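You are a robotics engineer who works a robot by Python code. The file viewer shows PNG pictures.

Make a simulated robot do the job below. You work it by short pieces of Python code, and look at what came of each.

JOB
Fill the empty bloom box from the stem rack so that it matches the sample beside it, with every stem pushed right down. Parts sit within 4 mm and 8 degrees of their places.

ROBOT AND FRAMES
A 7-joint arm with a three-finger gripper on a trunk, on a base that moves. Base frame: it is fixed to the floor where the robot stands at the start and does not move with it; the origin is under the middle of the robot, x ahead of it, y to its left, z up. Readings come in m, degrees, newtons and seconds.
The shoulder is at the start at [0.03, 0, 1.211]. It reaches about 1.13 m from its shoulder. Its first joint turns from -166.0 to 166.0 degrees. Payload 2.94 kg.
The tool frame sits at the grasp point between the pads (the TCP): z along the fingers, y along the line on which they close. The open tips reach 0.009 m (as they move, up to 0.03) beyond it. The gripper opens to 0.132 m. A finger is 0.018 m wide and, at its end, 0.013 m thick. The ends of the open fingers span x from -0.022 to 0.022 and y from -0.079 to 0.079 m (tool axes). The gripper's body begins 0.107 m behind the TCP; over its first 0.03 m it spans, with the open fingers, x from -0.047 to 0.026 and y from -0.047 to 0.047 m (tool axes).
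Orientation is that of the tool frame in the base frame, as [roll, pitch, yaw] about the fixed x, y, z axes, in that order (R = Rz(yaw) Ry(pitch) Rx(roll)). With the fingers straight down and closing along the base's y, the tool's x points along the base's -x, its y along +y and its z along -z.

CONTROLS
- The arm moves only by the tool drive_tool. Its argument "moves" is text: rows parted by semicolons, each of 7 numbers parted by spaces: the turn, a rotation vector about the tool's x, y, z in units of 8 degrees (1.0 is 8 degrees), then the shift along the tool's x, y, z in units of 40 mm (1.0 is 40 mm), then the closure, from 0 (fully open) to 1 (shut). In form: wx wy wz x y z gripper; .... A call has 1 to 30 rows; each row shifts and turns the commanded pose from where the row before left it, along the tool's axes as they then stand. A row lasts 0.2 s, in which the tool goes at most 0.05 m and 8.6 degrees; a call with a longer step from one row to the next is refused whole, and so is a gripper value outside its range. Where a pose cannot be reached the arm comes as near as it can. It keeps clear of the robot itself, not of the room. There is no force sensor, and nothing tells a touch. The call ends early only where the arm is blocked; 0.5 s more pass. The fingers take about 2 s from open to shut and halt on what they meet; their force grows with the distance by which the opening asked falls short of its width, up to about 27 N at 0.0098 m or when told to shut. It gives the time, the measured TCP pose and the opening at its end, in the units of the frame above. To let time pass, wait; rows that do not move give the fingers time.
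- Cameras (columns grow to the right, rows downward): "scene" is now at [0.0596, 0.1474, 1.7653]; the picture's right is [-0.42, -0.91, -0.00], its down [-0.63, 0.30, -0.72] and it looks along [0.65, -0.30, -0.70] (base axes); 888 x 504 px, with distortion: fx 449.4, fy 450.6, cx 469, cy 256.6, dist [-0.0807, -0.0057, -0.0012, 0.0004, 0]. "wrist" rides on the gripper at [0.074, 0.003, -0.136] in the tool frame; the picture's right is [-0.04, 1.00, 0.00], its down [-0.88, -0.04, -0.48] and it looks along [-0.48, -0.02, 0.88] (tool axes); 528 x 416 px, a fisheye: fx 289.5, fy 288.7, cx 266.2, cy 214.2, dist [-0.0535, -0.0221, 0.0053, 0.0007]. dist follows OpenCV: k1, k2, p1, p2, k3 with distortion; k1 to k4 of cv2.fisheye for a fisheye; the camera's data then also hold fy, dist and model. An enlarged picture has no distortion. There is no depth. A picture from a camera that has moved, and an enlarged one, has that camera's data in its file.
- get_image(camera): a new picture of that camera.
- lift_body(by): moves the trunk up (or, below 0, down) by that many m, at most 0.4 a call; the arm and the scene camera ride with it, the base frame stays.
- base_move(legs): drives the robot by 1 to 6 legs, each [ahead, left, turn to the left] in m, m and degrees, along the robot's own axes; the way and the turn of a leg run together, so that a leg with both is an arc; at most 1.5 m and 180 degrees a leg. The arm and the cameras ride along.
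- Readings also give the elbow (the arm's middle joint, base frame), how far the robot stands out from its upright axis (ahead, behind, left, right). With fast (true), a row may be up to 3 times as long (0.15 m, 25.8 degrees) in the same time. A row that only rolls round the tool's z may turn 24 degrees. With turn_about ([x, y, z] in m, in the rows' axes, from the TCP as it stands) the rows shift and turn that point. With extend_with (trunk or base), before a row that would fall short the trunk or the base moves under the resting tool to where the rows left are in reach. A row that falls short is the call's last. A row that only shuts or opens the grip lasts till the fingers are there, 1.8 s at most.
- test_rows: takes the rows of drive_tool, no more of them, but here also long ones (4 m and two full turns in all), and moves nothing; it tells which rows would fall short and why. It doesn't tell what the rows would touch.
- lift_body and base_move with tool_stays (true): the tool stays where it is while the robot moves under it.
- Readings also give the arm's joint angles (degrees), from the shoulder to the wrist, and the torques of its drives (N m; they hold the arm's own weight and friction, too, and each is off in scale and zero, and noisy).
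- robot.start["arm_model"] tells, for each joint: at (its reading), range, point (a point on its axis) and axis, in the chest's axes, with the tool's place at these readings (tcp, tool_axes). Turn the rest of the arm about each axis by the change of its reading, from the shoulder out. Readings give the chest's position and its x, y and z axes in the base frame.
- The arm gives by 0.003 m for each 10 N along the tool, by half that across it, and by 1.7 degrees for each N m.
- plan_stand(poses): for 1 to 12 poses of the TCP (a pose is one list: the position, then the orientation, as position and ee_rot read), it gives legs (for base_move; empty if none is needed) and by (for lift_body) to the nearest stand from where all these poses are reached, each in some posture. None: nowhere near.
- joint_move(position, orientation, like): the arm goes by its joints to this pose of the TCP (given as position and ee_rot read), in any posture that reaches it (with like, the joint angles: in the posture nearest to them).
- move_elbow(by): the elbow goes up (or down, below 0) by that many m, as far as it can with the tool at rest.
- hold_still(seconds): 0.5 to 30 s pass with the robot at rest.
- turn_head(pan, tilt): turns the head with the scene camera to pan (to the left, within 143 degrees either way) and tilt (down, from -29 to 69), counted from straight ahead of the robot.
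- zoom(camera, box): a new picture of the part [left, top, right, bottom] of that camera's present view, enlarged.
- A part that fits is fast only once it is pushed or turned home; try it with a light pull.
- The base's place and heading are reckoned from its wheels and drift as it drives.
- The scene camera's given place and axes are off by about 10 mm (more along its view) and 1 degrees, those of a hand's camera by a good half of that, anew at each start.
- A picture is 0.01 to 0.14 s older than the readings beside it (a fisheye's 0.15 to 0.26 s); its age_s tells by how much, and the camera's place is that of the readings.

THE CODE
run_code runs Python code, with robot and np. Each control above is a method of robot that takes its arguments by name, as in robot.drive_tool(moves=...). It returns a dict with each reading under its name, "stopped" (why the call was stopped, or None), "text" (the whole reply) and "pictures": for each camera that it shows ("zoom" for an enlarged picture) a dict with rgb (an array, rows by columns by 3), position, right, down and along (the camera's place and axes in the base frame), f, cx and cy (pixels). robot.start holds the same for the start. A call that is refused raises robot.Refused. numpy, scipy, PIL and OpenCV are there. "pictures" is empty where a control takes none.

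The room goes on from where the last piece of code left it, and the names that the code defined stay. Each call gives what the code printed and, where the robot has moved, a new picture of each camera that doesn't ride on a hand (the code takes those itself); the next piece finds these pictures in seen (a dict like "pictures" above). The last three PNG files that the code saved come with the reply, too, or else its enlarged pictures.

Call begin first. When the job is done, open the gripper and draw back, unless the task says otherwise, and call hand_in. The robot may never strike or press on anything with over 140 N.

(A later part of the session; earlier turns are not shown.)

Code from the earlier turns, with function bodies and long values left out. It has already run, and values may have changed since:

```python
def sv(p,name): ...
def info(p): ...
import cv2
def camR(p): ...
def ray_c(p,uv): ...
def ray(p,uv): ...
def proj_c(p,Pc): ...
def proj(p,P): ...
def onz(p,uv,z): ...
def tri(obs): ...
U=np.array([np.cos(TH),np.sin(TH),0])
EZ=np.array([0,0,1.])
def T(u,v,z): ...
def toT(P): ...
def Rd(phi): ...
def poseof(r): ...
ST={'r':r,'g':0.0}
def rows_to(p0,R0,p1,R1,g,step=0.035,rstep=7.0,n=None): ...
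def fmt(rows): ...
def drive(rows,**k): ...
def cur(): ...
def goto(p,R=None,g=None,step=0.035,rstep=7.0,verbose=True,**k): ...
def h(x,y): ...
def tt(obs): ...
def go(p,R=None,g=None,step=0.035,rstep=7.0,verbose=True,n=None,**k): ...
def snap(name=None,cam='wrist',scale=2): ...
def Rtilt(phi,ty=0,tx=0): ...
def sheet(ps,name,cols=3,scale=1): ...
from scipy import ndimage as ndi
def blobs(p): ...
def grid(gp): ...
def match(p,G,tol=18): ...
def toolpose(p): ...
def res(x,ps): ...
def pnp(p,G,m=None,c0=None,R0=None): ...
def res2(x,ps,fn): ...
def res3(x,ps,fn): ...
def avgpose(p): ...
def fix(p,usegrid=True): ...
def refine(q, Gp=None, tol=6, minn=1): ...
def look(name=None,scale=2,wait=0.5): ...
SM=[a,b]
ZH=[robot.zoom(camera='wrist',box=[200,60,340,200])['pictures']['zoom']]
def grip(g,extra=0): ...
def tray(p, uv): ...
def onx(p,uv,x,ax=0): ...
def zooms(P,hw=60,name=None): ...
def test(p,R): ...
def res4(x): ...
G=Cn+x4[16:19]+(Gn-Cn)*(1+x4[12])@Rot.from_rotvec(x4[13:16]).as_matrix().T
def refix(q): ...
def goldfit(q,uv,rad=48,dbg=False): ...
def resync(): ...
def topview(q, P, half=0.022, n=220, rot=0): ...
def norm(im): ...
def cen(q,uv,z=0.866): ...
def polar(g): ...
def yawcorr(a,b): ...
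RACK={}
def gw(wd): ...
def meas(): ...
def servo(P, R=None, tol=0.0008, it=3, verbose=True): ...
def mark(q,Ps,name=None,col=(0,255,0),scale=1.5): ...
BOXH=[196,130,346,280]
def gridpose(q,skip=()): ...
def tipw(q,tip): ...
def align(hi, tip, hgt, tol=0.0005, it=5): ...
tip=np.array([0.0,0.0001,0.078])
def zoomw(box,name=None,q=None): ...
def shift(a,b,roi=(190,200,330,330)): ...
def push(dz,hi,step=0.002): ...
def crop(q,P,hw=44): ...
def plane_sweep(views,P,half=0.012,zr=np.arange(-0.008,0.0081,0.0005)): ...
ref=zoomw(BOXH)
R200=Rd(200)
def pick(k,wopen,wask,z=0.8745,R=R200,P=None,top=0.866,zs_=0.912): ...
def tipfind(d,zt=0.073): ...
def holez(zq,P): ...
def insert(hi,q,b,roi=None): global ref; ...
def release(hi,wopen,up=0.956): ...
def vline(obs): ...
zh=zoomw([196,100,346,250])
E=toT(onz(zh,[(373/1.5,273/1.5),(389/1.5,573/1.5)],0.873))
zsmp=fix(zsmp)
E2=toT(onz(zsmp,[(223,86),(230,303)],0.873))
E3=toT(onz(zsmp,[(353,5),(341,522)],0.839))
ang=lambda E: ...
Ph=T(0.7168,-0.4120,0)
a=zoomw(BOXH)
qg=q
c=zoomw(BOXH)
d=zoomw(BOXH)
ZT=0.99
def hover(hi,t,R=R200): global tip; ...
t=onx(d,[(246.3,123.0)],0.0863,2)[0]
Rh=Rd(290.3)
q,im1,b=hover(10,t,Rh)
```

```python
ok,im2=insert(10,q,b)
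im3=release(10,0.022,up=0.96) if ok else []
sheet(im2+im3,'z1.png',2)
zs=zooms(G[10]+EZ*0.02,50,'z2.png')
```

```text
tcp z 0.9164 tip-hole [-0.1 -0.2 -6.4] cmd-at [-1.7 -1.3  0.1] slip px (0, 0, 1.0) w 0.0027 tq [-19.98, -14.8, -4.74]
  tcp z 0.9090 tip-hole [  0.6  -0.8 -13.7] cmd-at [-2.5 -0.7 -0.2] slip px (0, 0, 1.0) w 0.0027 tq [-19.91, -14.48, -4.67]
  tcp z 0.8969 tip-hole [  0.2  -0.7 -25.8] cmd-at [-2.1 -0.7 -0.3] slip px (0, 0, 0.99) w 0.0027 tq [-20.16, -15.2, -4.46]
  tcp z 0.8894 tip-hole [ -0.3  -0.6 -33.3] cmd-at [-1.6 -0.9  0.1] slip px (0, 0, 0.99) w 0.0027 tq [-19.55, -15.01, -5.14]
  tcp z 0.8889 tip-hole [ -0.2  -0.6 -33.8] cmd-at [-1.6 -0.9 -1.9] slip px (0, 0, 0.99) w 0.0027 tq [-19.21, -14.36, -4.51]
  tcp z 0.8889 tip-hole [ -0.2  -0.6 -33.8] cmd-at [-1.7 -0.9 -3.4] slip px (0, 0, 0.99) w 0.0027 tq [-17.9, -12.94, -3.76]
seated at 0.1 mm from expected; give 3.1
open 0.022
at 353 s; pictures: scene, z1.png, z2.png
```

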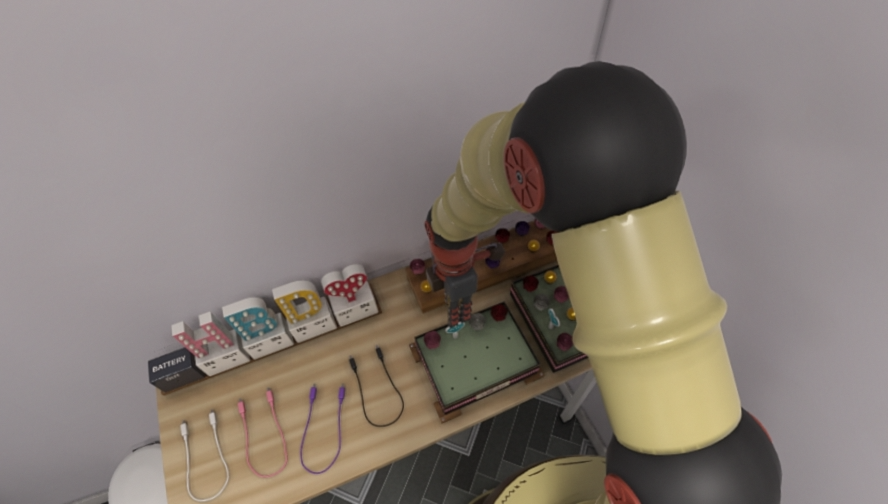

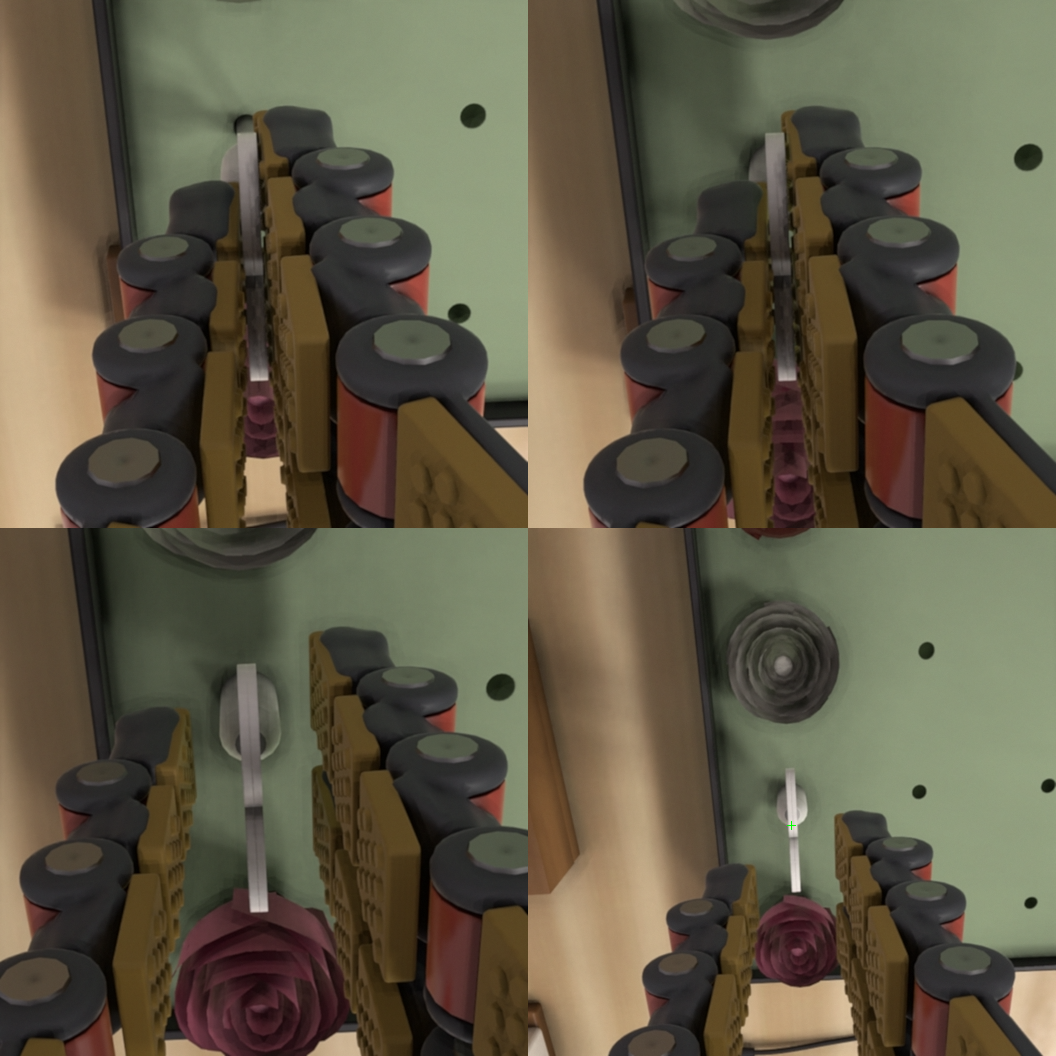

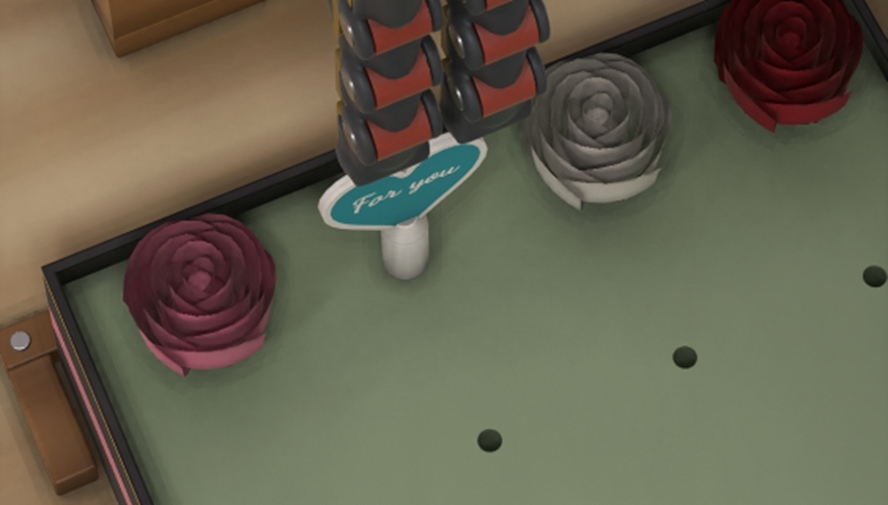

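```python
ims,d=pick('F0',0.039,0.021,top=0.853)
t=tipfind(d,0.073+ST['zg']-0.8742)
sheet(ims,'z1.png',2)
zs=zooms(T(*RACK['F0'],0.89),60,'z2.png')
```

```text
at grasp [ 0.6  1.3 -0.5] cmd-at [-1.6  0.1  0.1]
width 0.0274 z 0.874083398833561
lifted; width 0.0274 slip (0, 1, 0.58)
at 368 s; pictures: scene, z1.png, z2.png
```

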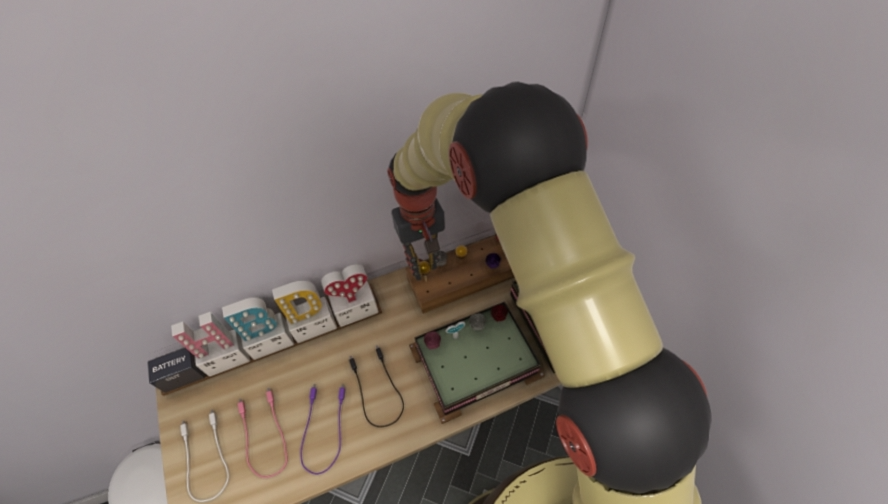

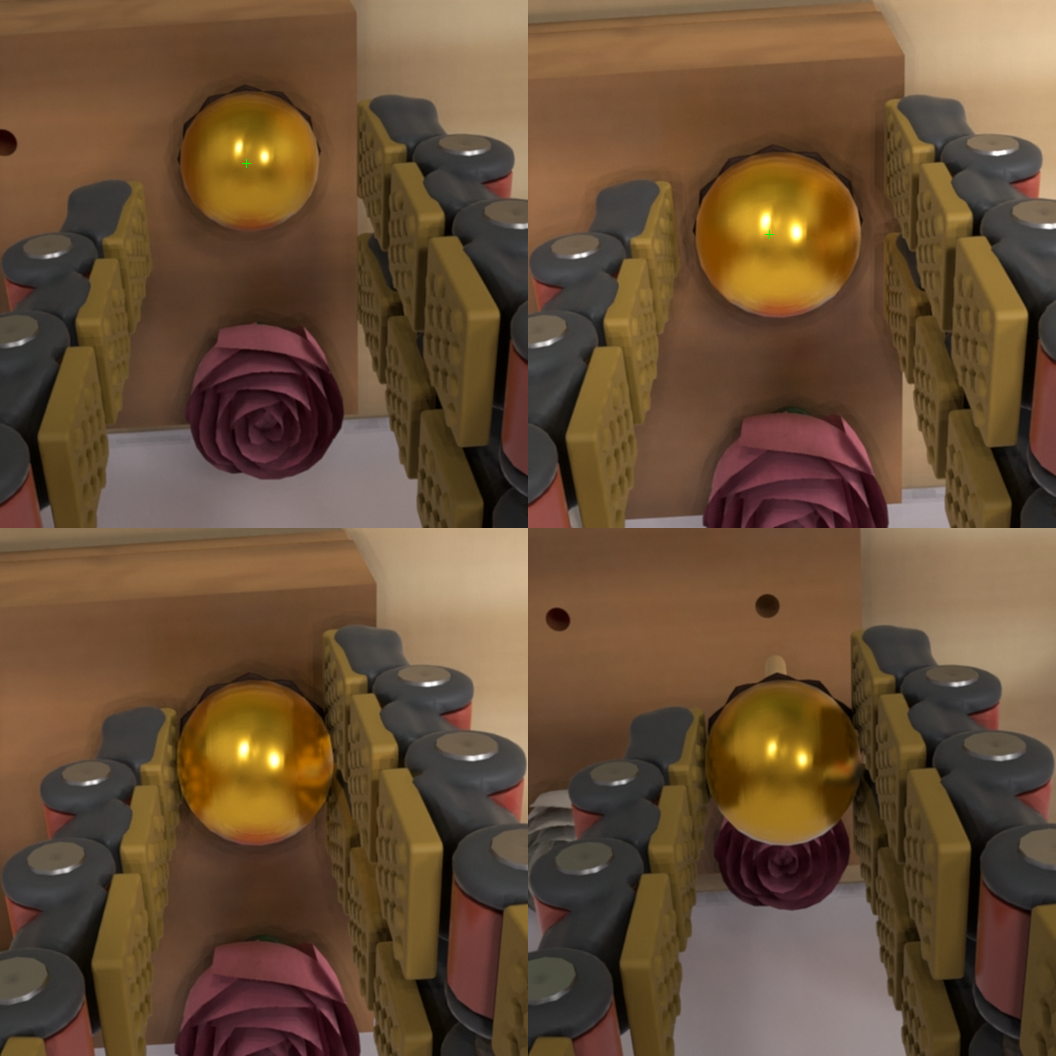

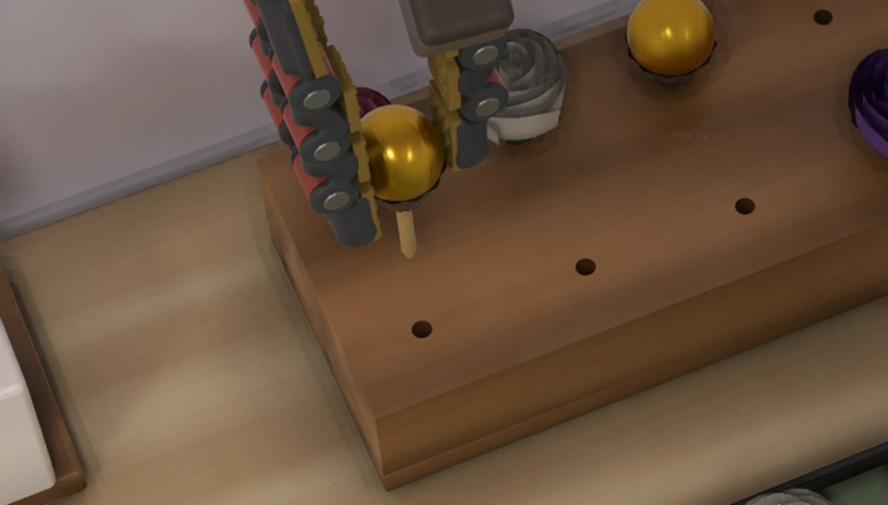

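```python
def tipfind_g(d,zt):
    im=cv2.GaussianBlur(d['rgb'].astype(np.float32),(0,0),1.0); ra=im[...,1]/np.maximum(im[...,0],1)
    bg=np.median(ra[105:135,205:290]); m=(ra>bg+0.05)&(im[...,0]>60)
    m[:105]=False; m[146:]=False; m[:,:215]=False; m[:,285:]=False
    lab,n=ndi.label(ndi.binary_opening(m,iterations=2))
    if n==0: return None
    i=1+np.argmax([(lab==j).sum() for j in range(1,n+1)]); ys,xs=np.nonzero(lab==i)
    y0=ys.min(); cx=xs[ys<y0+11].mean(); cy=y0-0.5+10.7
    t=onx(d,[(cx,cy)],zt,2)[0]; print('tip px',round(cx,1),round(cy,1),'area',len(xs),'tool mm',(t*1000).round(1))
    return t
shift_rose=shift
def shift_gold(a,b):
    ca=goldfit(a,(255,235),100); cb=goldfit(b,(255,235),100); d_=cb[0]-ca[0]
    return (round(float(d_[0]),1),round(float(d_[1]),1),round(float(cb[2]),2))
shift=shift_gold
print(goldfit(d,(255,235),100))
t=tipfind_g(d,0.073+ST['zg']-0.8742)
assert t is not None and np.linalg.norm(t[:2])<0.003
q,im1,b=hover(4,t)
ok,im2=insert(4,q,b)
im3=release(4,0.036) if ok else []
sheet(im1+im2+im3,'z1.png',3)
```

```text
(array([255.074 , 234.1704]), np.float64(0.08280015474989995), np.float64(0.8572321257125189))
tip px 247.1 138.2 area 306 tool mm [ 0.7  0.5 72.9]
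  hover err [-1.2 -0.7 -1.8] holes 7 seen-model [0.2 0. ]
  hover err [ 0.  -0.2  0. ] holes 7 seen-model [0.2 0.1]
  low err [ 0.6 -0.5 -0.2] holes 7
  low err [-0.3 -0.1  0.2] holes 7
  tcp z 0.9033 tip-hole [ 1.2 -0.3 -6.1] cmd-at [-0.9 -0.1  0.4] slip px (-0.1, 0.9, 1.15) w 0.0274 tq [-18.65, -14.99, -3.88]
  tcp z 0.8957 tip-hole [  1.1  -0.3 -13.7] cmd-at [-0.7 -0.1  0. ] slip px (-0.1, 0.8, 1.28) w 0.0274 tq [-17.75, -14.63, -3.93]
  tcp z 0.8830 tip-hole [  0.8  -0.6 -26.4] cmd-at [-0.6  0.3  0.5] slip px (-0.2, 0.7, 1.13) w 0.0274 tq [-19.35, -15.06, -4.32]
  tcp z 0.8765 tip-hole [  0.7  -0.7 -32.9] cmd-at [-0.4  0.3  0.4] slip px (-0.4, 0.6, 1.19) w 0.0274 tq [-18.88, -13.47, -3.48]
  tcp z 0.8760 tip-hole [  0.5  -0.8 -33.3] cmd-at [-0.2  0.5 -1.7] slip px (-0.6, 1.3, 1.1) w 0.0274 tq [-16.23, -13.87, -3.93]
  tcp z 0.8756 tip-hole [  0.7  -0.7 -33.7] cmd-at [-0.4  0.2 -2.8] slip px (-0.4, 1.8, 1.1) w 0.0274 tq [-15.79, -12.69, -3.83]
seated at 0.3 mm from expected; give 3.0
open 0.0364
at 391 s; pictures: scene, z1.png
```

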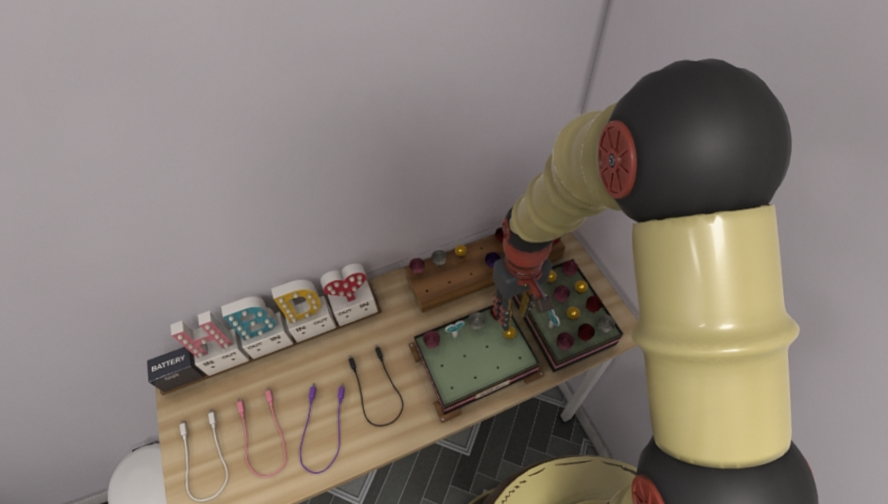

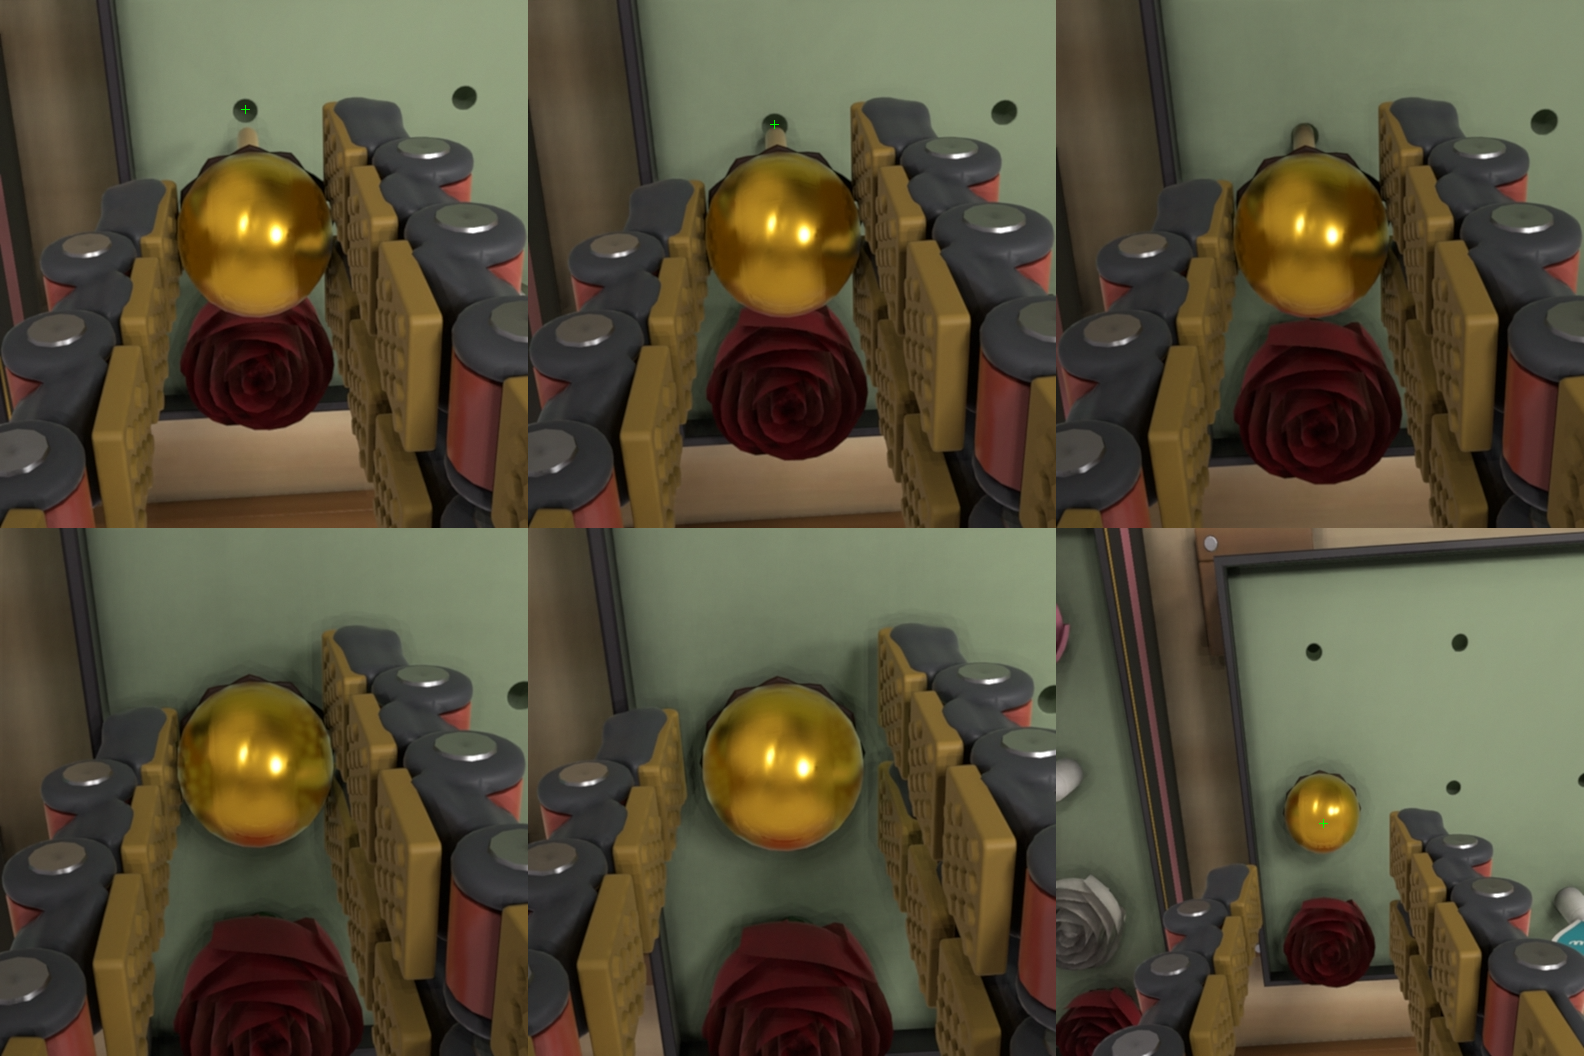

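```python
def do(k,hi,kind):
    global shift
    shift=shift_gold if kind=='gold' else shift_rose
    ims,d=pick(k,*((0.039,0.021) if kind=='gold' else (0.044,0.028)),top=0.853 if kind=='gold' else 0.866)
    sheet(ims,'z1.png',2)
    t=(tipfind_g if kind=='gold' else tipfind)(d,0.073+ST['zg']-0.8742)
    ST['d']=d
    assert t is not None and np.linalg.norm(t[:2])<0.003
    q,im1,b=hover(hi,t)
    ok,im2=insert(hi,q,b)
    im3=release(hi,0.036 if kind=='gold' else 0.041) if ok else []
    sheet([ims[1],ims[3]]+im1[1:]+im2[-1:]+im3,'z1.png',3)
    return ok
do('B0',5,'rose')
```

```text
at grasp [ 0.  -1.5  0.3] cmd-at [-1.3  2.2 -0.8]
width 0.0346 z 0.8748422170017041
lifted; width 0.0346 slip (0, 0, 0.98)
tip px 249.5 141.2 area 105 tool mm [-0.3  1.1 73.6]
  hover err [-1.4 -0.2 -1.1] holes 6 seen-model [0.1 0.1]
  hover err [-0.8  0.7  0.2] holes 6 seen-model [0.2 0.1]
  hover err [-0.  -0.9 -0.4] holes 6 seen-model [0.2 0.1]
  hover err [0.6 0.1 0.3] holes 6 seen-model [0.1 0.1]
  low err [ 0.6 -0.2 -0.1] holes 6
  tcp z 0.9036 tip-hole [-0.1  0.3 -6.5] cmd-at [-0.6 -0.5  1.3] slip px (0, 0, 0.97) w 0.0346 tq [-16.21, -15.02, -3.33]
  tcp z 0.8961 tip-hole [ -0.    0.2 -14. ] cmd-at [-0.7 -0.5  1.3] slip px (0, 0, 0.95) w 0.0346 tq [-18.01, -14.75, -3.45]
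  tcp z 0.8850 tip-hole [ -0.    0.2 -25.1] cmd-at [-0.7 -0.5  0.4] slip px (0, 0, 0.96) w 0.0346 tq [-17.89, -13.75, -3.9]
  tcp z 0.8761 tip-hole [  0.1   0.1 -34. ] cmd-at [-0.8 -0.4  1.5] slip px (0, 0, 0.97) w 0.0346 tq [-16.66, -14.31, -2.98]
  tcp z 0.8759 tip-hole [  0.    0.1 -34.2] cmd-at [-0.8 -0.5 -0.8] slip px (0, 0, 0.96) w 0.0346 tq [-16.61, -13.3, -3.11]
  tcp z 0.8759 tip-hole [  0.    0.1 -34.2] cmd-at [-0.8 -0.4 -2.3] slip px (0, 0, 0.97) w 0.0346 tq [-14.67, -12.02, -3.12]
seated at -0.2 mm from expected; give 3.1
open 0.0413
at 431 s; pictures: scene, z1.png
```

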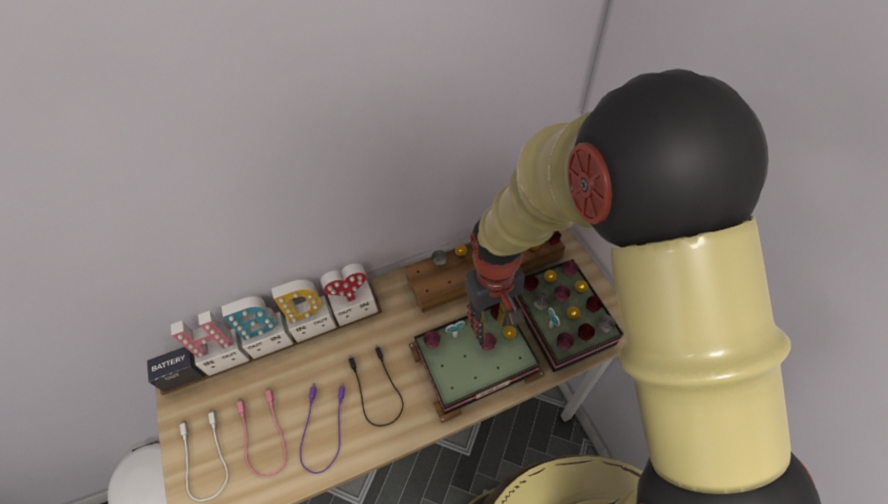

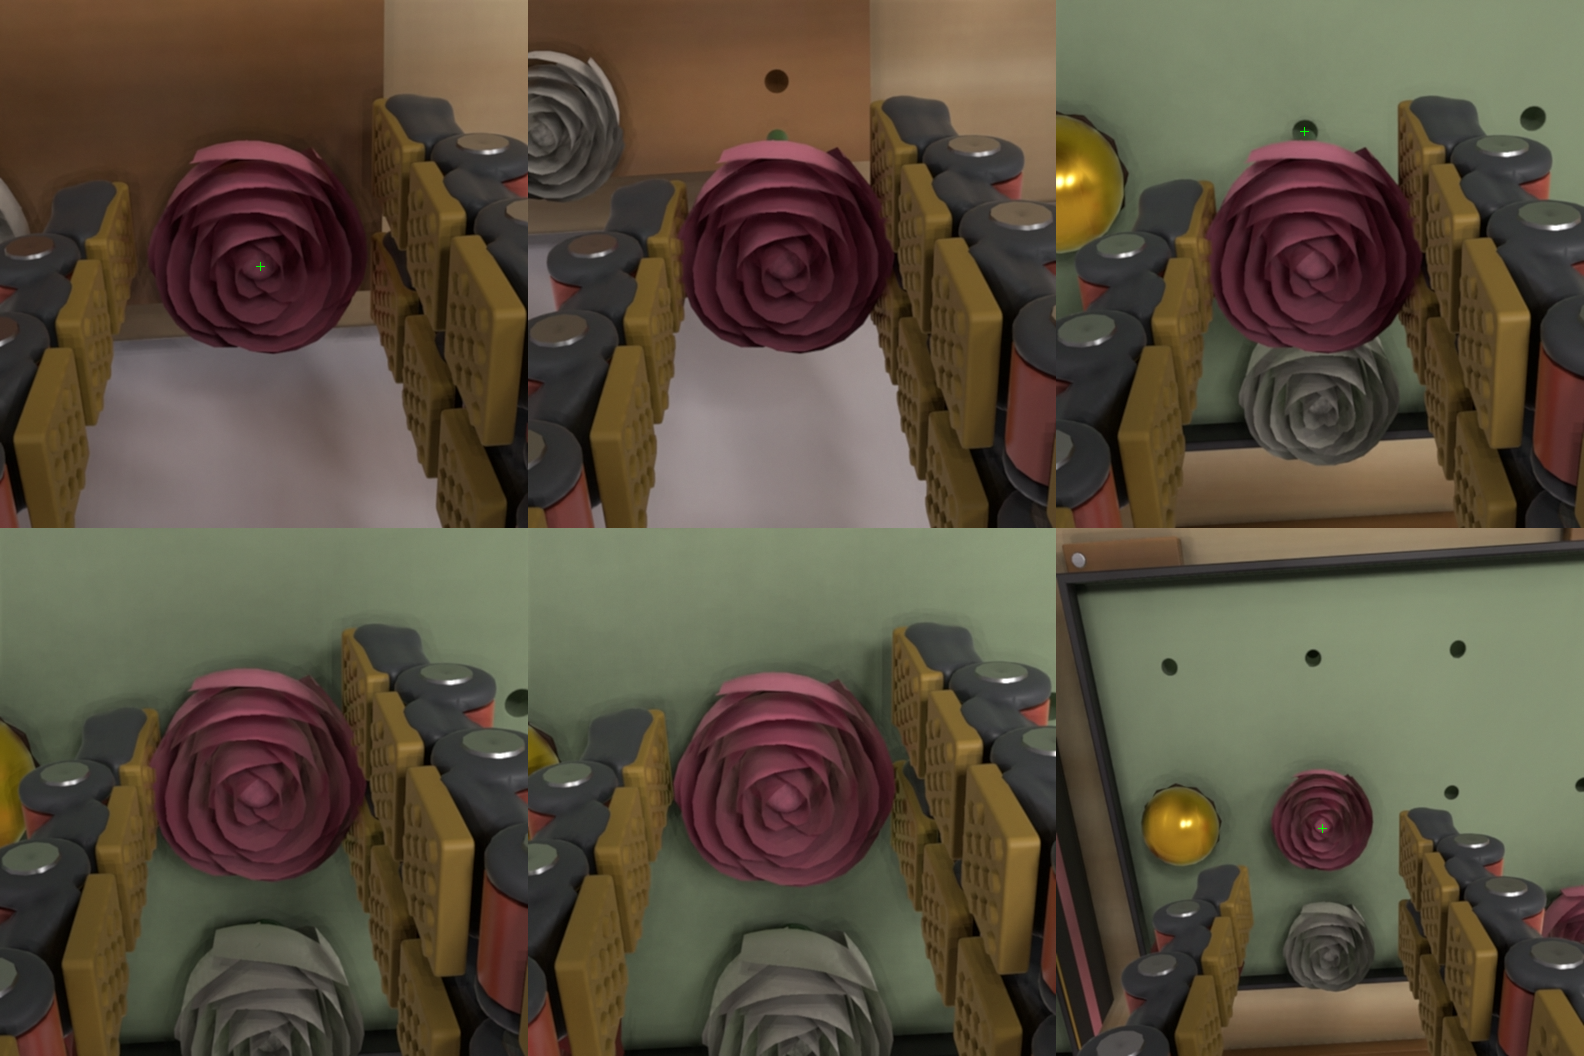

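```python
do('B2',6,'gold')
```

```text
at grasp [ 0.9 -0.4 -0.6] cmd-at [-0.1  1.2  0.4]
width 0.0274 z 0.8739240214776116
lifted; width 0.0274 slip (-0.4, 0.6, 1.04)
tip px 248.4 133.2 area 312 tool mm [ 1.9  0.9 72.7]
  hover err [-0.6  0.7 -1.1] holes 5 seen-model [0.2 0.1]
  hover err [ 0.5  0.1 -0.5] holes 5 seen-model [0.2 0.1]
  low err [ 0.3 -0.   0.7] holes 5
  tcp z 0.9029 tip-hole [ 0.2 -0.3 -6.2] cmd-at [-1.5 -1.   0.8] slip px (-0.1, -0.2, 0.89) w 0.0274 tq [-17.27, -14.66, -3.37]
  tcp z 0.8947 tip-hole [  0.1   0.8 -14.4] cmd-at [-1.4 -2.1  1.2] slip px (-0.7, -0.3, 1.12) w 0.0274 tq [-16.95, -14.51, -3.97]
  tcp z 0.8832 tip-hole [ -0.1  -0.1 -25.9] cmd-at [-1.1 -1.2  1.2] slip px (-0.1, 0.3, 1.27) w 0.0274 tq [-17.18, -15.36, -3.54]
  tcp z 0.8762 tip-hole [ -0.3  -0.7 -32.9] cmd-at [-1.  -0.6  1.2] slip px (-0.6, 0.2, 1.15) w 0.0274 tq [-17.65, -14.25, -3.77]
  tcp z 0.8758 tip-hole [ -0.4  -0.6 -33.3] cmd-at [-0.9 -0.6 -0.9] slip px (-0.9, 0.4, 1.16) w 0.0274 tq [-16.23, -13.92, -3.25]
  tcp z 0.8756 tip-hole [ -0.2  -0.5 -33.6] cmd-at [-1.  -0.9 -2.1] slip px (-0.9, 1.4, 1.3) w 0.0274 tq [-13.26, -13.11, -3.2]
  tcp z 0.8738 tip-hole [ -0.2  -0.5 -35.4] cmd-at [-1.  -0.8 -1.8] slip px (-0.5, 6.4, 1.36) w 0.0272 tq [-14.61, -12.76, -3.71]
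  tcp z 0.8723 tip-hole [  0.   -0.2 -36.9] cmd-at [-1.3 -1.2 -1.9] slip px (0.1, 10.8, 1.3) w 0.0272 tq [-15.56, -13.05, -3.36]
seated at -2.9 mm from expected; give 2.5
at 465 s; pictures: scene, z1.png
```

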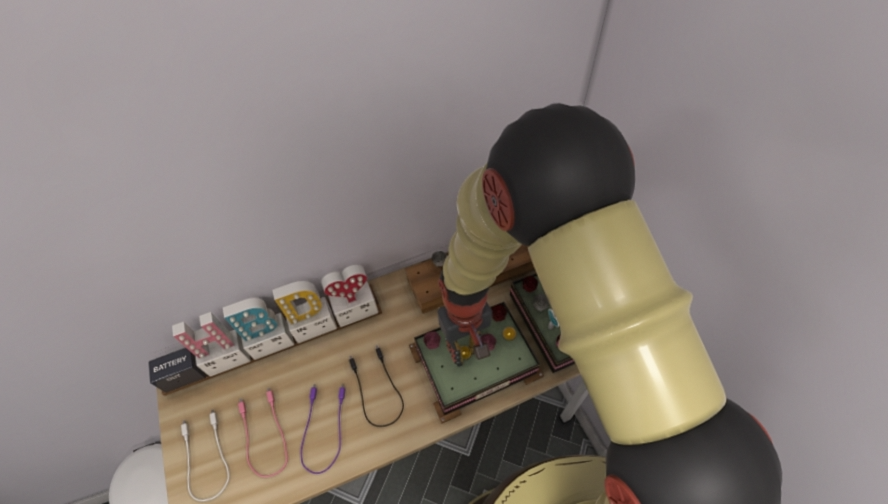

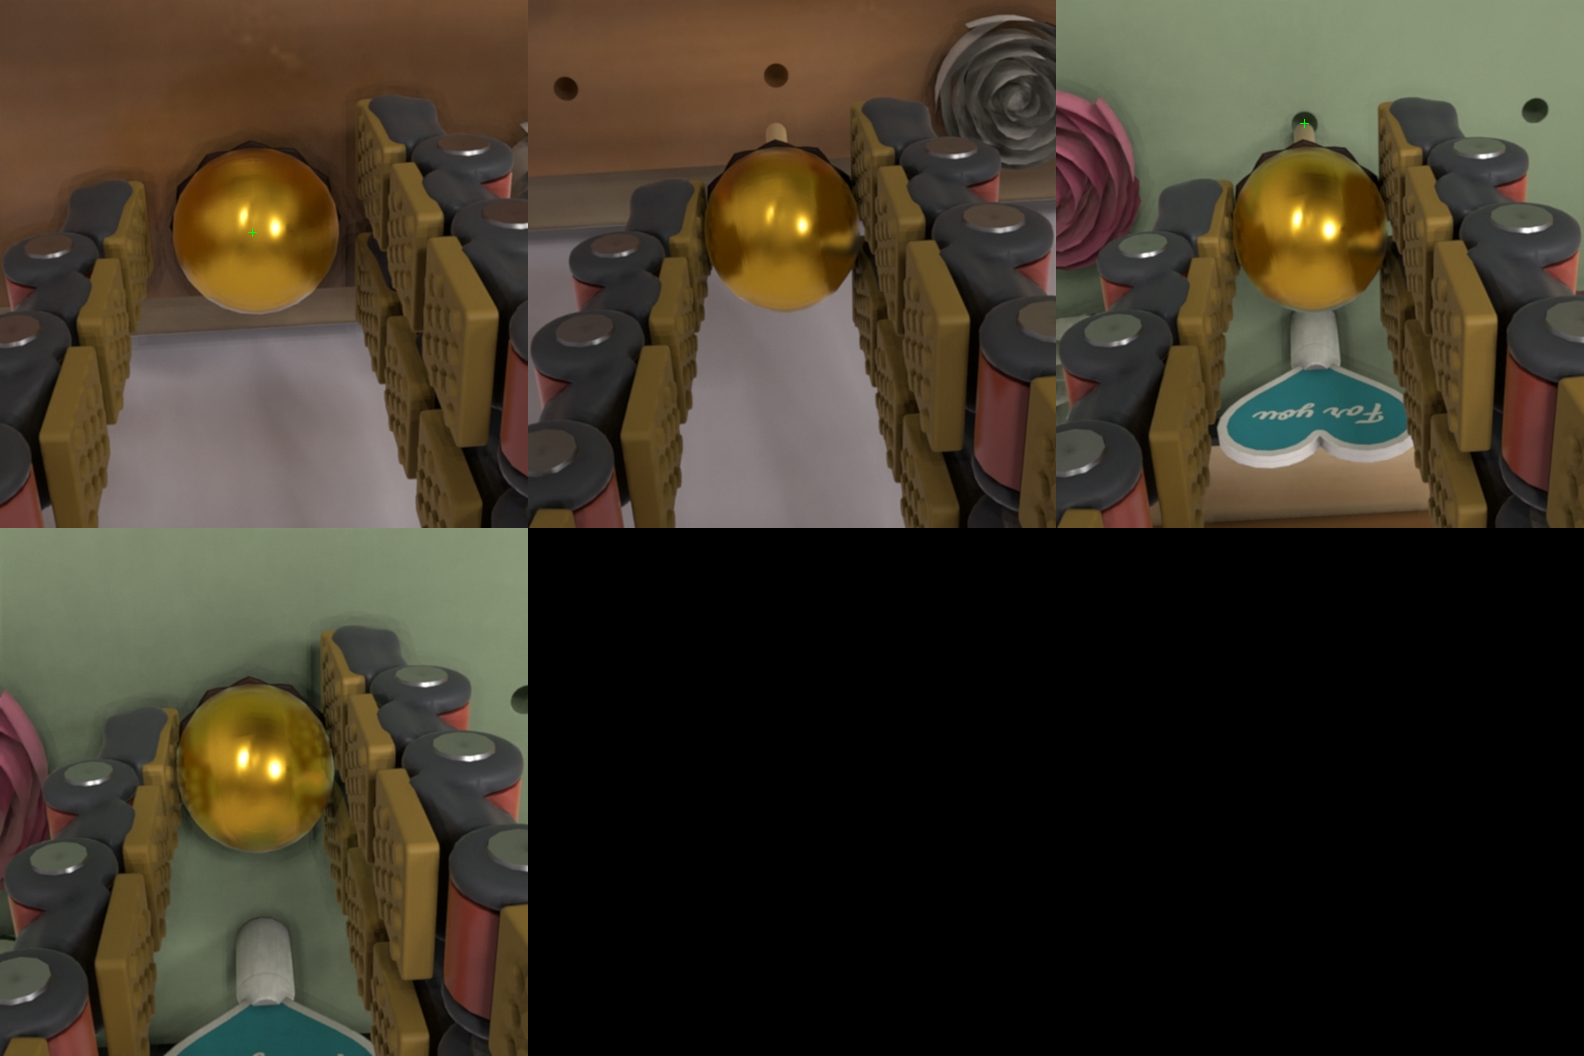

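```python
im3=release(6,0.036)
def insert(hi,q,b,roi=None):
    global ref
    ref=b; ims=[]
    zseat=ST['zg']+0.0013
    base=(ST['cp']-q['tcp2'])[2]
    for target in (G[hi][2]+tip[2]-0.006,G[hi][2]+tip[2]-0.014,zseat+0.008,zseat+0.002):
        q,zq=push(q['tcp2'][2]-target,hi,step=0.0025); sl=shift(ref,zq); ims.append(zq['rgb'])
        if abs(sl[0])>5 or abs(sl[1])>5 or (ST['cp']-q['tcp2'])[2]-base<-0.0028:
            print('RESISTANCE'); return False,ims
    base=(base+(ST['cp']-q['tcp2'])[2])/2
    for i in range(4):
        q,zq=push(0.0035 if i==0 else 0.0015,hi); sl=shift(ref,zq)
        give=base-(ST['cp']-q['tcp2'])[2]
        if give>0.003 or sl[1]>3: break
    print('seated at',round((q['tcp2'][2]-zseat)*1000,1),'mm from expected; give',round(give*1000,1))
    ST['give']=give
    return abs(q['tcp2'][2]-zseat)<0.0027 and (give>0.002 or sl[1]>3),[ims[0],zq['rgb']]
do('B4',7,'rose')
```

```text
open 0.0362
at grasp [ 0.2 -0.9  1.8] cmd-at [-0.2  1.3 -1.5]
width 0.0349 z 0.8764665741676427
lifted; width 0.0349 slip (0, 0, 0.97)
tip px 252.2 138.2 area 109 tool mm [-0.2  1.7 75.3]
  hover err [-0.3 -0.8 -0.5] holes 4 seen-model [0.2 0.2]
  hover err [0.1 0.  0.3] holes 4 seen-model [0.2 0.1]
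  low err [-0.1  0.2 -0.3] holes 4
  tcp z 0.9046 tip-hole [-0.  -0.2 -7. ] cmd-at [-0.2 -1.7  2.4] slip px (0, 0, 0.92) w 0.0349 tq [-16.66, -14.74, -4.25]
  tcp z 0.8981 tip-hole [  0.8  -0.1 -13.5] cmd-at [-1.1 -1.9  1.9] slip px (0, 0, 0.87) w 0.0349 tq [-17.63, -14.36, -3.33]
  tcp z 0.8853 tip-hole [  1.    0.  -26.3] cmd-at [-1.2 -1.8  2.4] slip px (0, 0, 0.89) w 0.0349 tq [-17.21, -14.08, -3.61]
  tcp z 0.8799 tip-hole [  1.    0.  -31.7] cmd-at [-1.3 -2.   2.3] slip px (0, 0, 0.89) w 0.0349 tq [-17.86, -14.63, -3.65]
  tcp z 0.8775 tip-hole [  0.8   0.  -34.1] cmd-at [-1.2 -1.9  1.2] slip px (0, 0, 0.89) w 0.0349 tq [-16.21, -13.52, -4.19]
  tcp z 0.8776 tip-hole [  0.9   0.1 -34. ] cmd-at [-1.2 -1.8 -0.4] slip px (0, 0, 0.89) w 0.0349 tq [-16.03, -12.87, -2.08]
  tcp z 0.8776 tip-hole [  1.    0.1 -34. ] cmd-at [-1.3 -1.7 -1.9] slip px (0, 0, 0.89) w 0.0349 tq [-15.02, -12.97, -2.87]
seated at -0.2 mm from expected; give 3.7
open 0.0405
at 511 s; pictures: scene, z1.png
```

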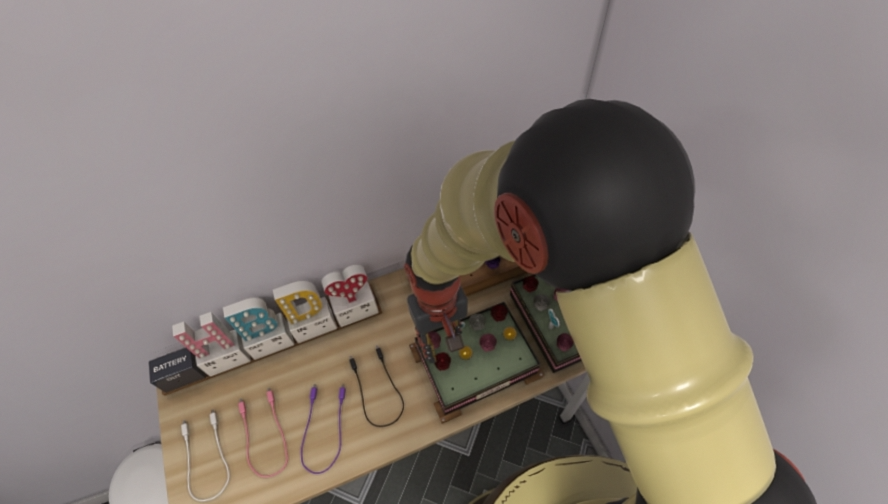

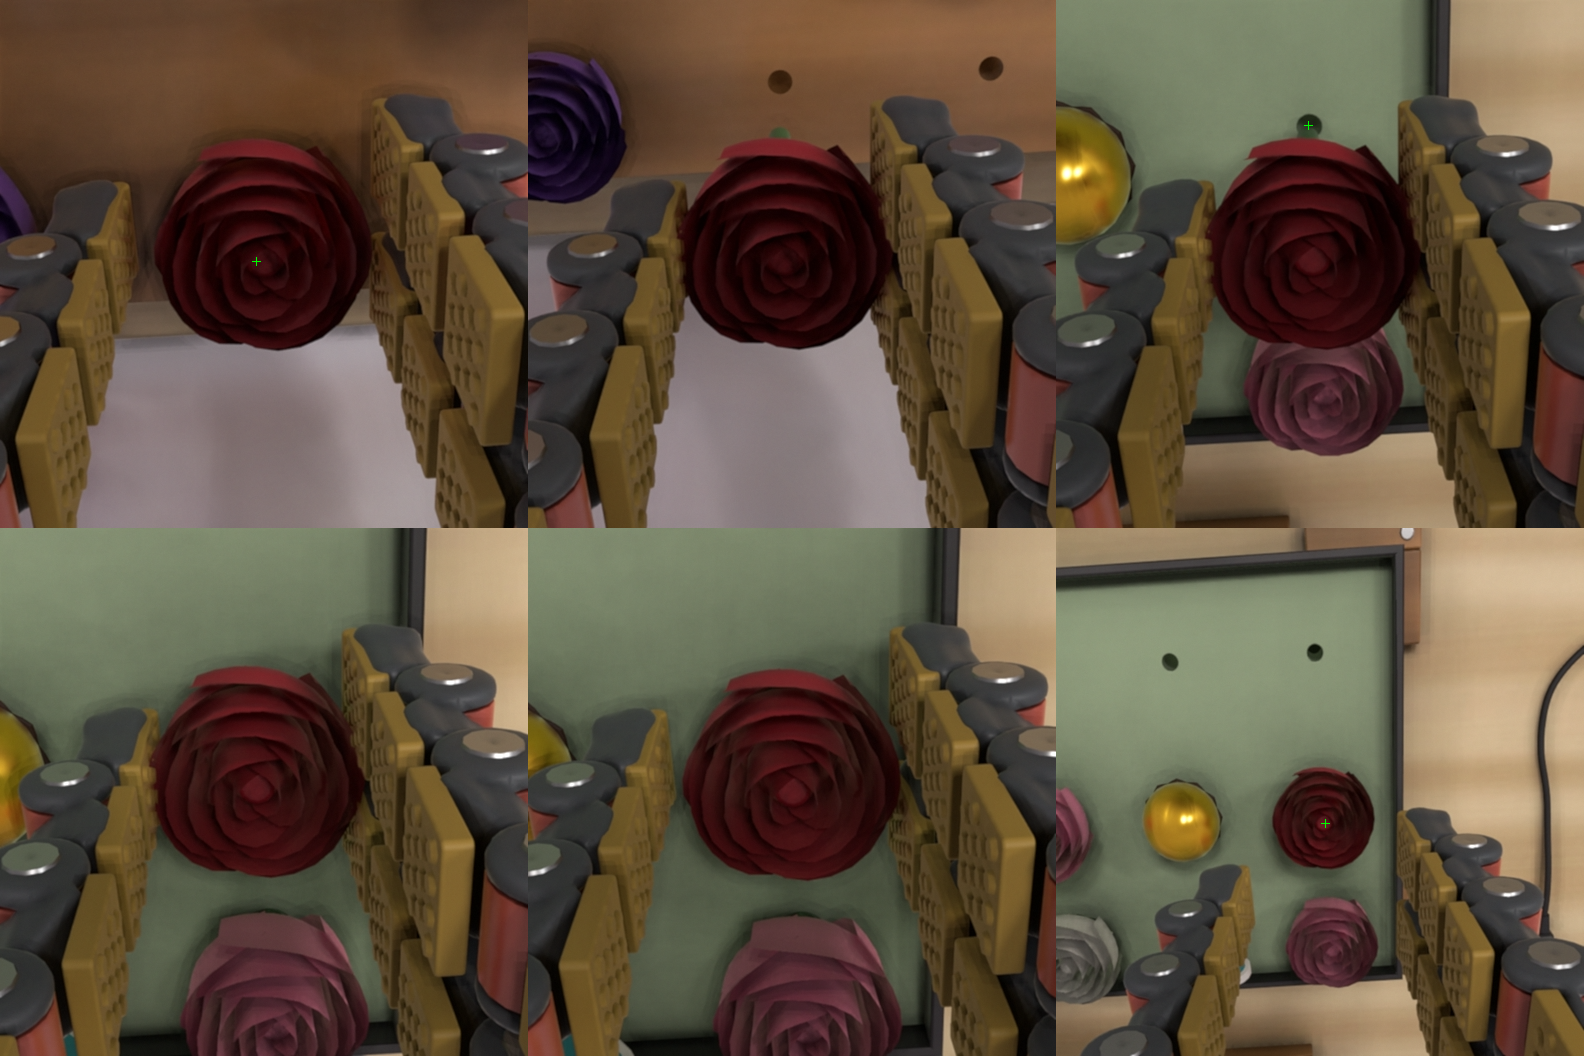

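```python
oks=[]
for P in [np.r_[G[0][:2],0.87],np.r_[G[2][:2],0.87],np.r_[G[3][:2],0.87],np.r_[G[2][:2],0.99],T(*RACK['B6'],0.87),T(*RACK['B6'],0.99)]:
    tx=test(P,R200); print(tx); oks.append('every row' in tx)
if all(oks): do('B6',0,'rose')
```

```text
every row is in reach
every row is in reach
every row is in reach
every row is in reach
every row is in reach
every row is in reach
at grasp [0.8 0.5 1.1] cmd-at [ 0.4  0.9 -0.6]
width 0.0348 z 0.8751760532330348
lifted; width 0.0348 slip (0, 0, 0.93)
tip px 247.7 134.2 area 72 tool mm [ 1.2  0.7 74. ]
  hover err [ 0.7 -0.4 -0.7] holes 3 seen-model [0.2 0.2]
  hover err [-0.1  0.   0.2] holes 3 seen-model [ 0.1 -0. ]
  low err [-1.1  0.1  0.9] holes 3
  low err [0.2 0.7 0.4] holes 3
  low err [-0.7  0.1  0.5] holes 3
  tcp z 0.9048 tip-hole [ 0.2  0.2 -5.6] cmd-at [-1.  -0.6  1.6] slip px (0, 0, 0.97) w 0.0348 tq [-15.52, -13.77, -4.13]
  tcp z 0.8960 tip-hole [  0.1   0.8 -14.5] cmd-at [-0.9 -1.3  2. ] slip px (0, 0, 0.95) w 0.0348 tq [-15.03, -13.9, -3.57]
  tcp z 0.8854 tip-hole [ -0.1   0.1 -25. ] cmd-at [-0.7 -0.6  1.1] slip px (0, 0, 0.96) w 0.0348 tq [-14.65, -13.9, -3.82]
  tcp z 0.8792 tip-hole [ -0.2  -0.4 -31.3] cmd-at [-0.6 -0.1  0.4] slip px (0, 0, 0.96) w 0.0348 tq [-15.3, -14.31, -2.86]
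  tcp z 0.8772 tip-hole [  0.3  -0.2 -33.3] cmd-at [-1.3 -0.3 -1.1] slip px (0, 0, 0.96) w 0.0348 tq [-13.1, -13.16, -3.68]
  tcp z 0.8773 tip-hole [  0.3  -0.3 -33.1] cmd-at [-1.2 -0.1 -2.8] slip px (0, 0, 0.96) w 0.0348 tq [-11.99, -11.07, -3.75]
seated at 0.8 mm from expected; give 3.9
open 0.0409
at 554 s; pictures: scene, z1.png
```

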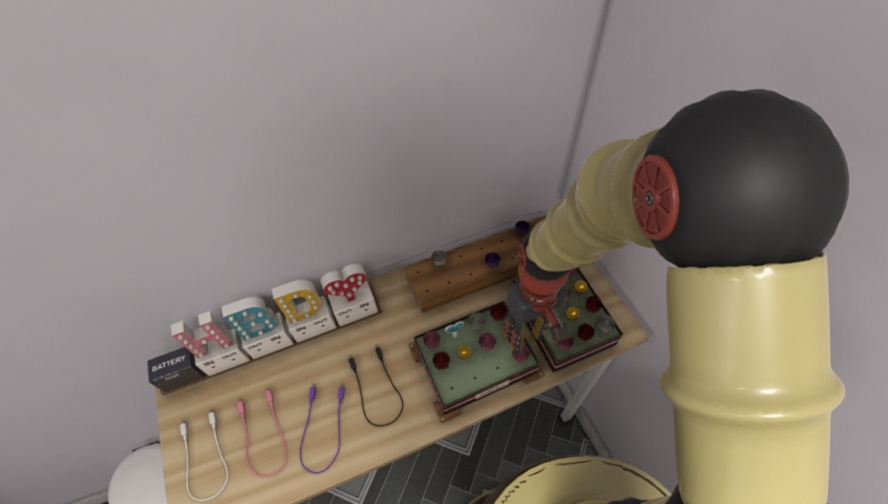

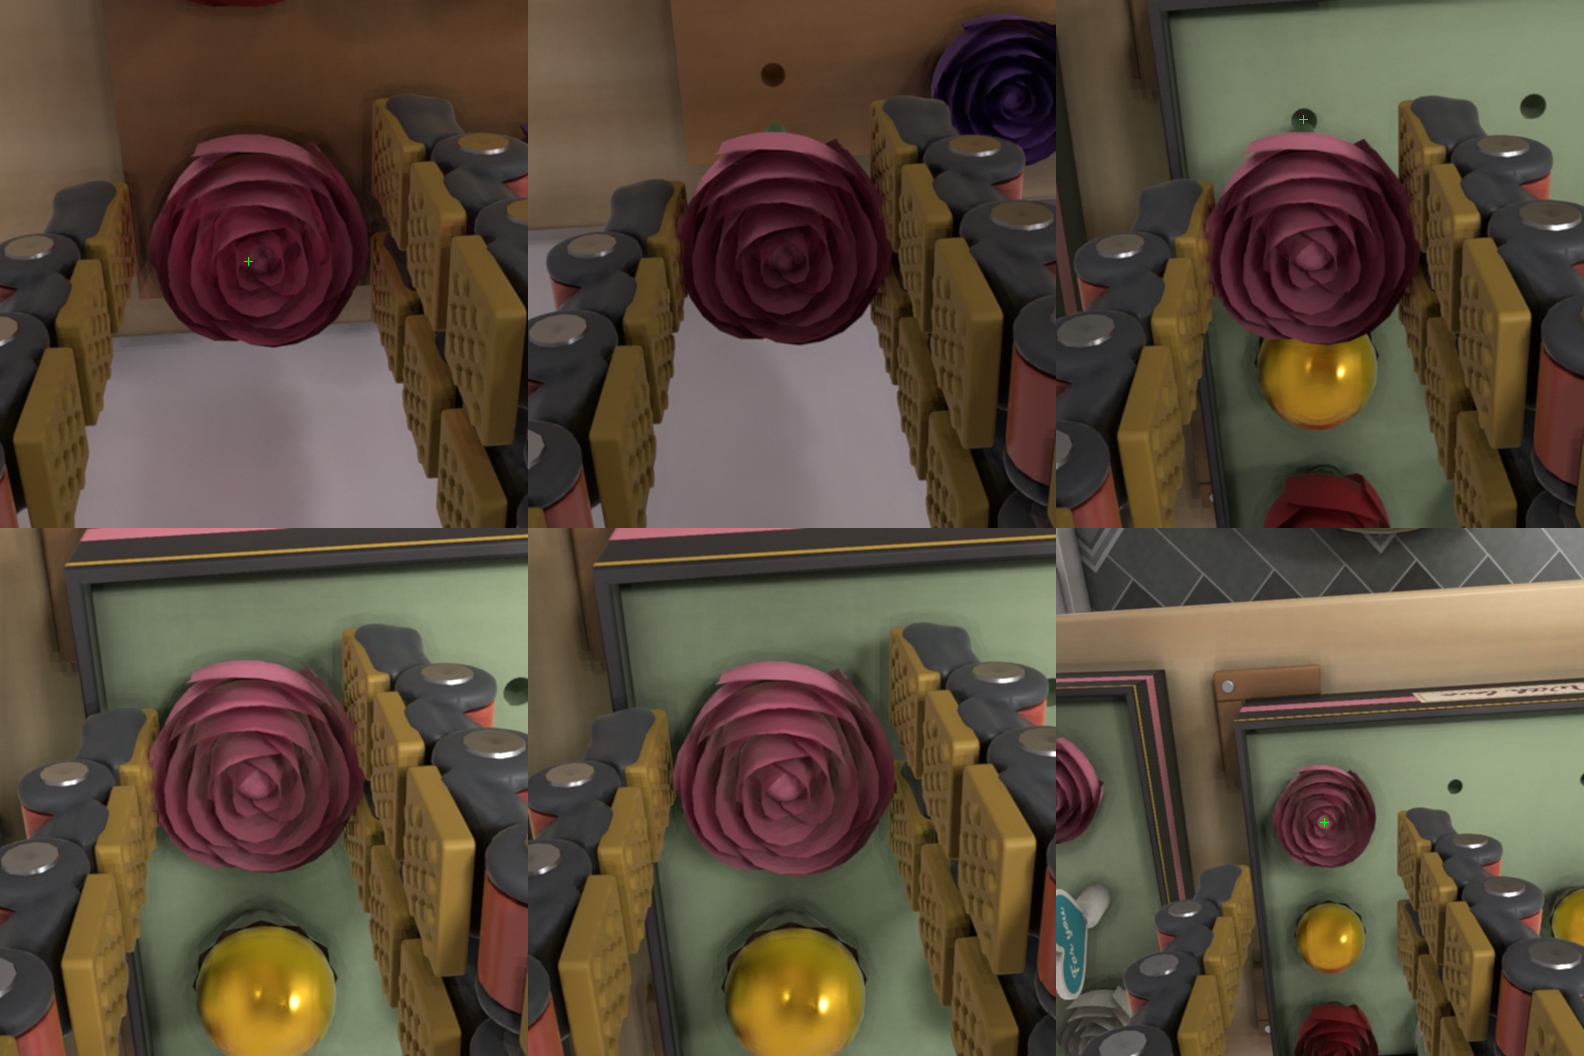

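```python
RACK['F5']=RACK['F5']+[0,0.001]; RACK['F6']=RACK['F6']+[0,0.001]
do('F5',1,'gold')
```

```text
at grasp [0.3 1.4 0.9] cmd-at [-0.2 -0.3 -0. ]
width 0.0279 z 0.875553490713145
lifted; width 0.0279 slip (0.3, 1.0, 0.81)
tip px 245.7 133.2 area 348 tool mm [ 1.4  0.3 74.4]
  hover err [-0.   0.8 -1.1] holes 2 seen-model [0.2 0.1]
  hover err [-0.2 -0.2  0.2] holes 2 seen-model [0.1 0. ]
  low err [-0.9 -0.2  0.4] holes 2
  low err [-0.3  1.  -0.4] holes 2
  low err [-0.7 -0.2 -0.5] holes 2
  tcp z 0.9040 tip-hole [ 0.1  0.6 -6.8] cmd-at [-2.3 -1.1  2.4] slip px (0.0, 0.0, 0.71) w 0.0279 tq [-15.0, -13.95, -4.04]
  tcp z 0.8976 tip-hole [ -0.4   0.4 -13.1] cmd-at [-1.7 -1.   1.6] slip px (-0.3, 0.3, 0.85) w 0.0279 tq [-14.48, -14.48, -4.17]
  tcp z 0.8845 tip-hole [ -0.7   0.3 -26.2] cmd-at [-1.5 -0.9  1.9] slip px (-0.2, 0.2, 0.8) w 0.0279 tq [-14.4, -13.48, -3.45]
  tcp z 0.8791 tip-hole [ -0.4   0.  -31.6] cmd-at [-1.7 -0.6  1.6] slip px (-0.2, 0.3, 0.88) w 0.0279 tq [-14.27, -13.86, -2.75]
  tcp z 0.8776 tip-hole [ -0.3  -0.1 -33.2] cmd-at [-2.  -0.4 -0.3] slip px (-0.2, 0.6, 0.9) w 0.0279 tq [-13.47, -13.34, -4.54]
  tcp z 0.8777 tip-hole [ -0.2  -0.2 -33.1] cmd-at [-2.1 -0.6 -1.9] slip px (-0.4, 0.7, 0.95) w 0.0279 tq [-12.26, -13.01, -3.38]
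seated at 0.8 mm from expected; give 3.6
open 0.0359
at 597 s; pictures: scene, z1.png
```

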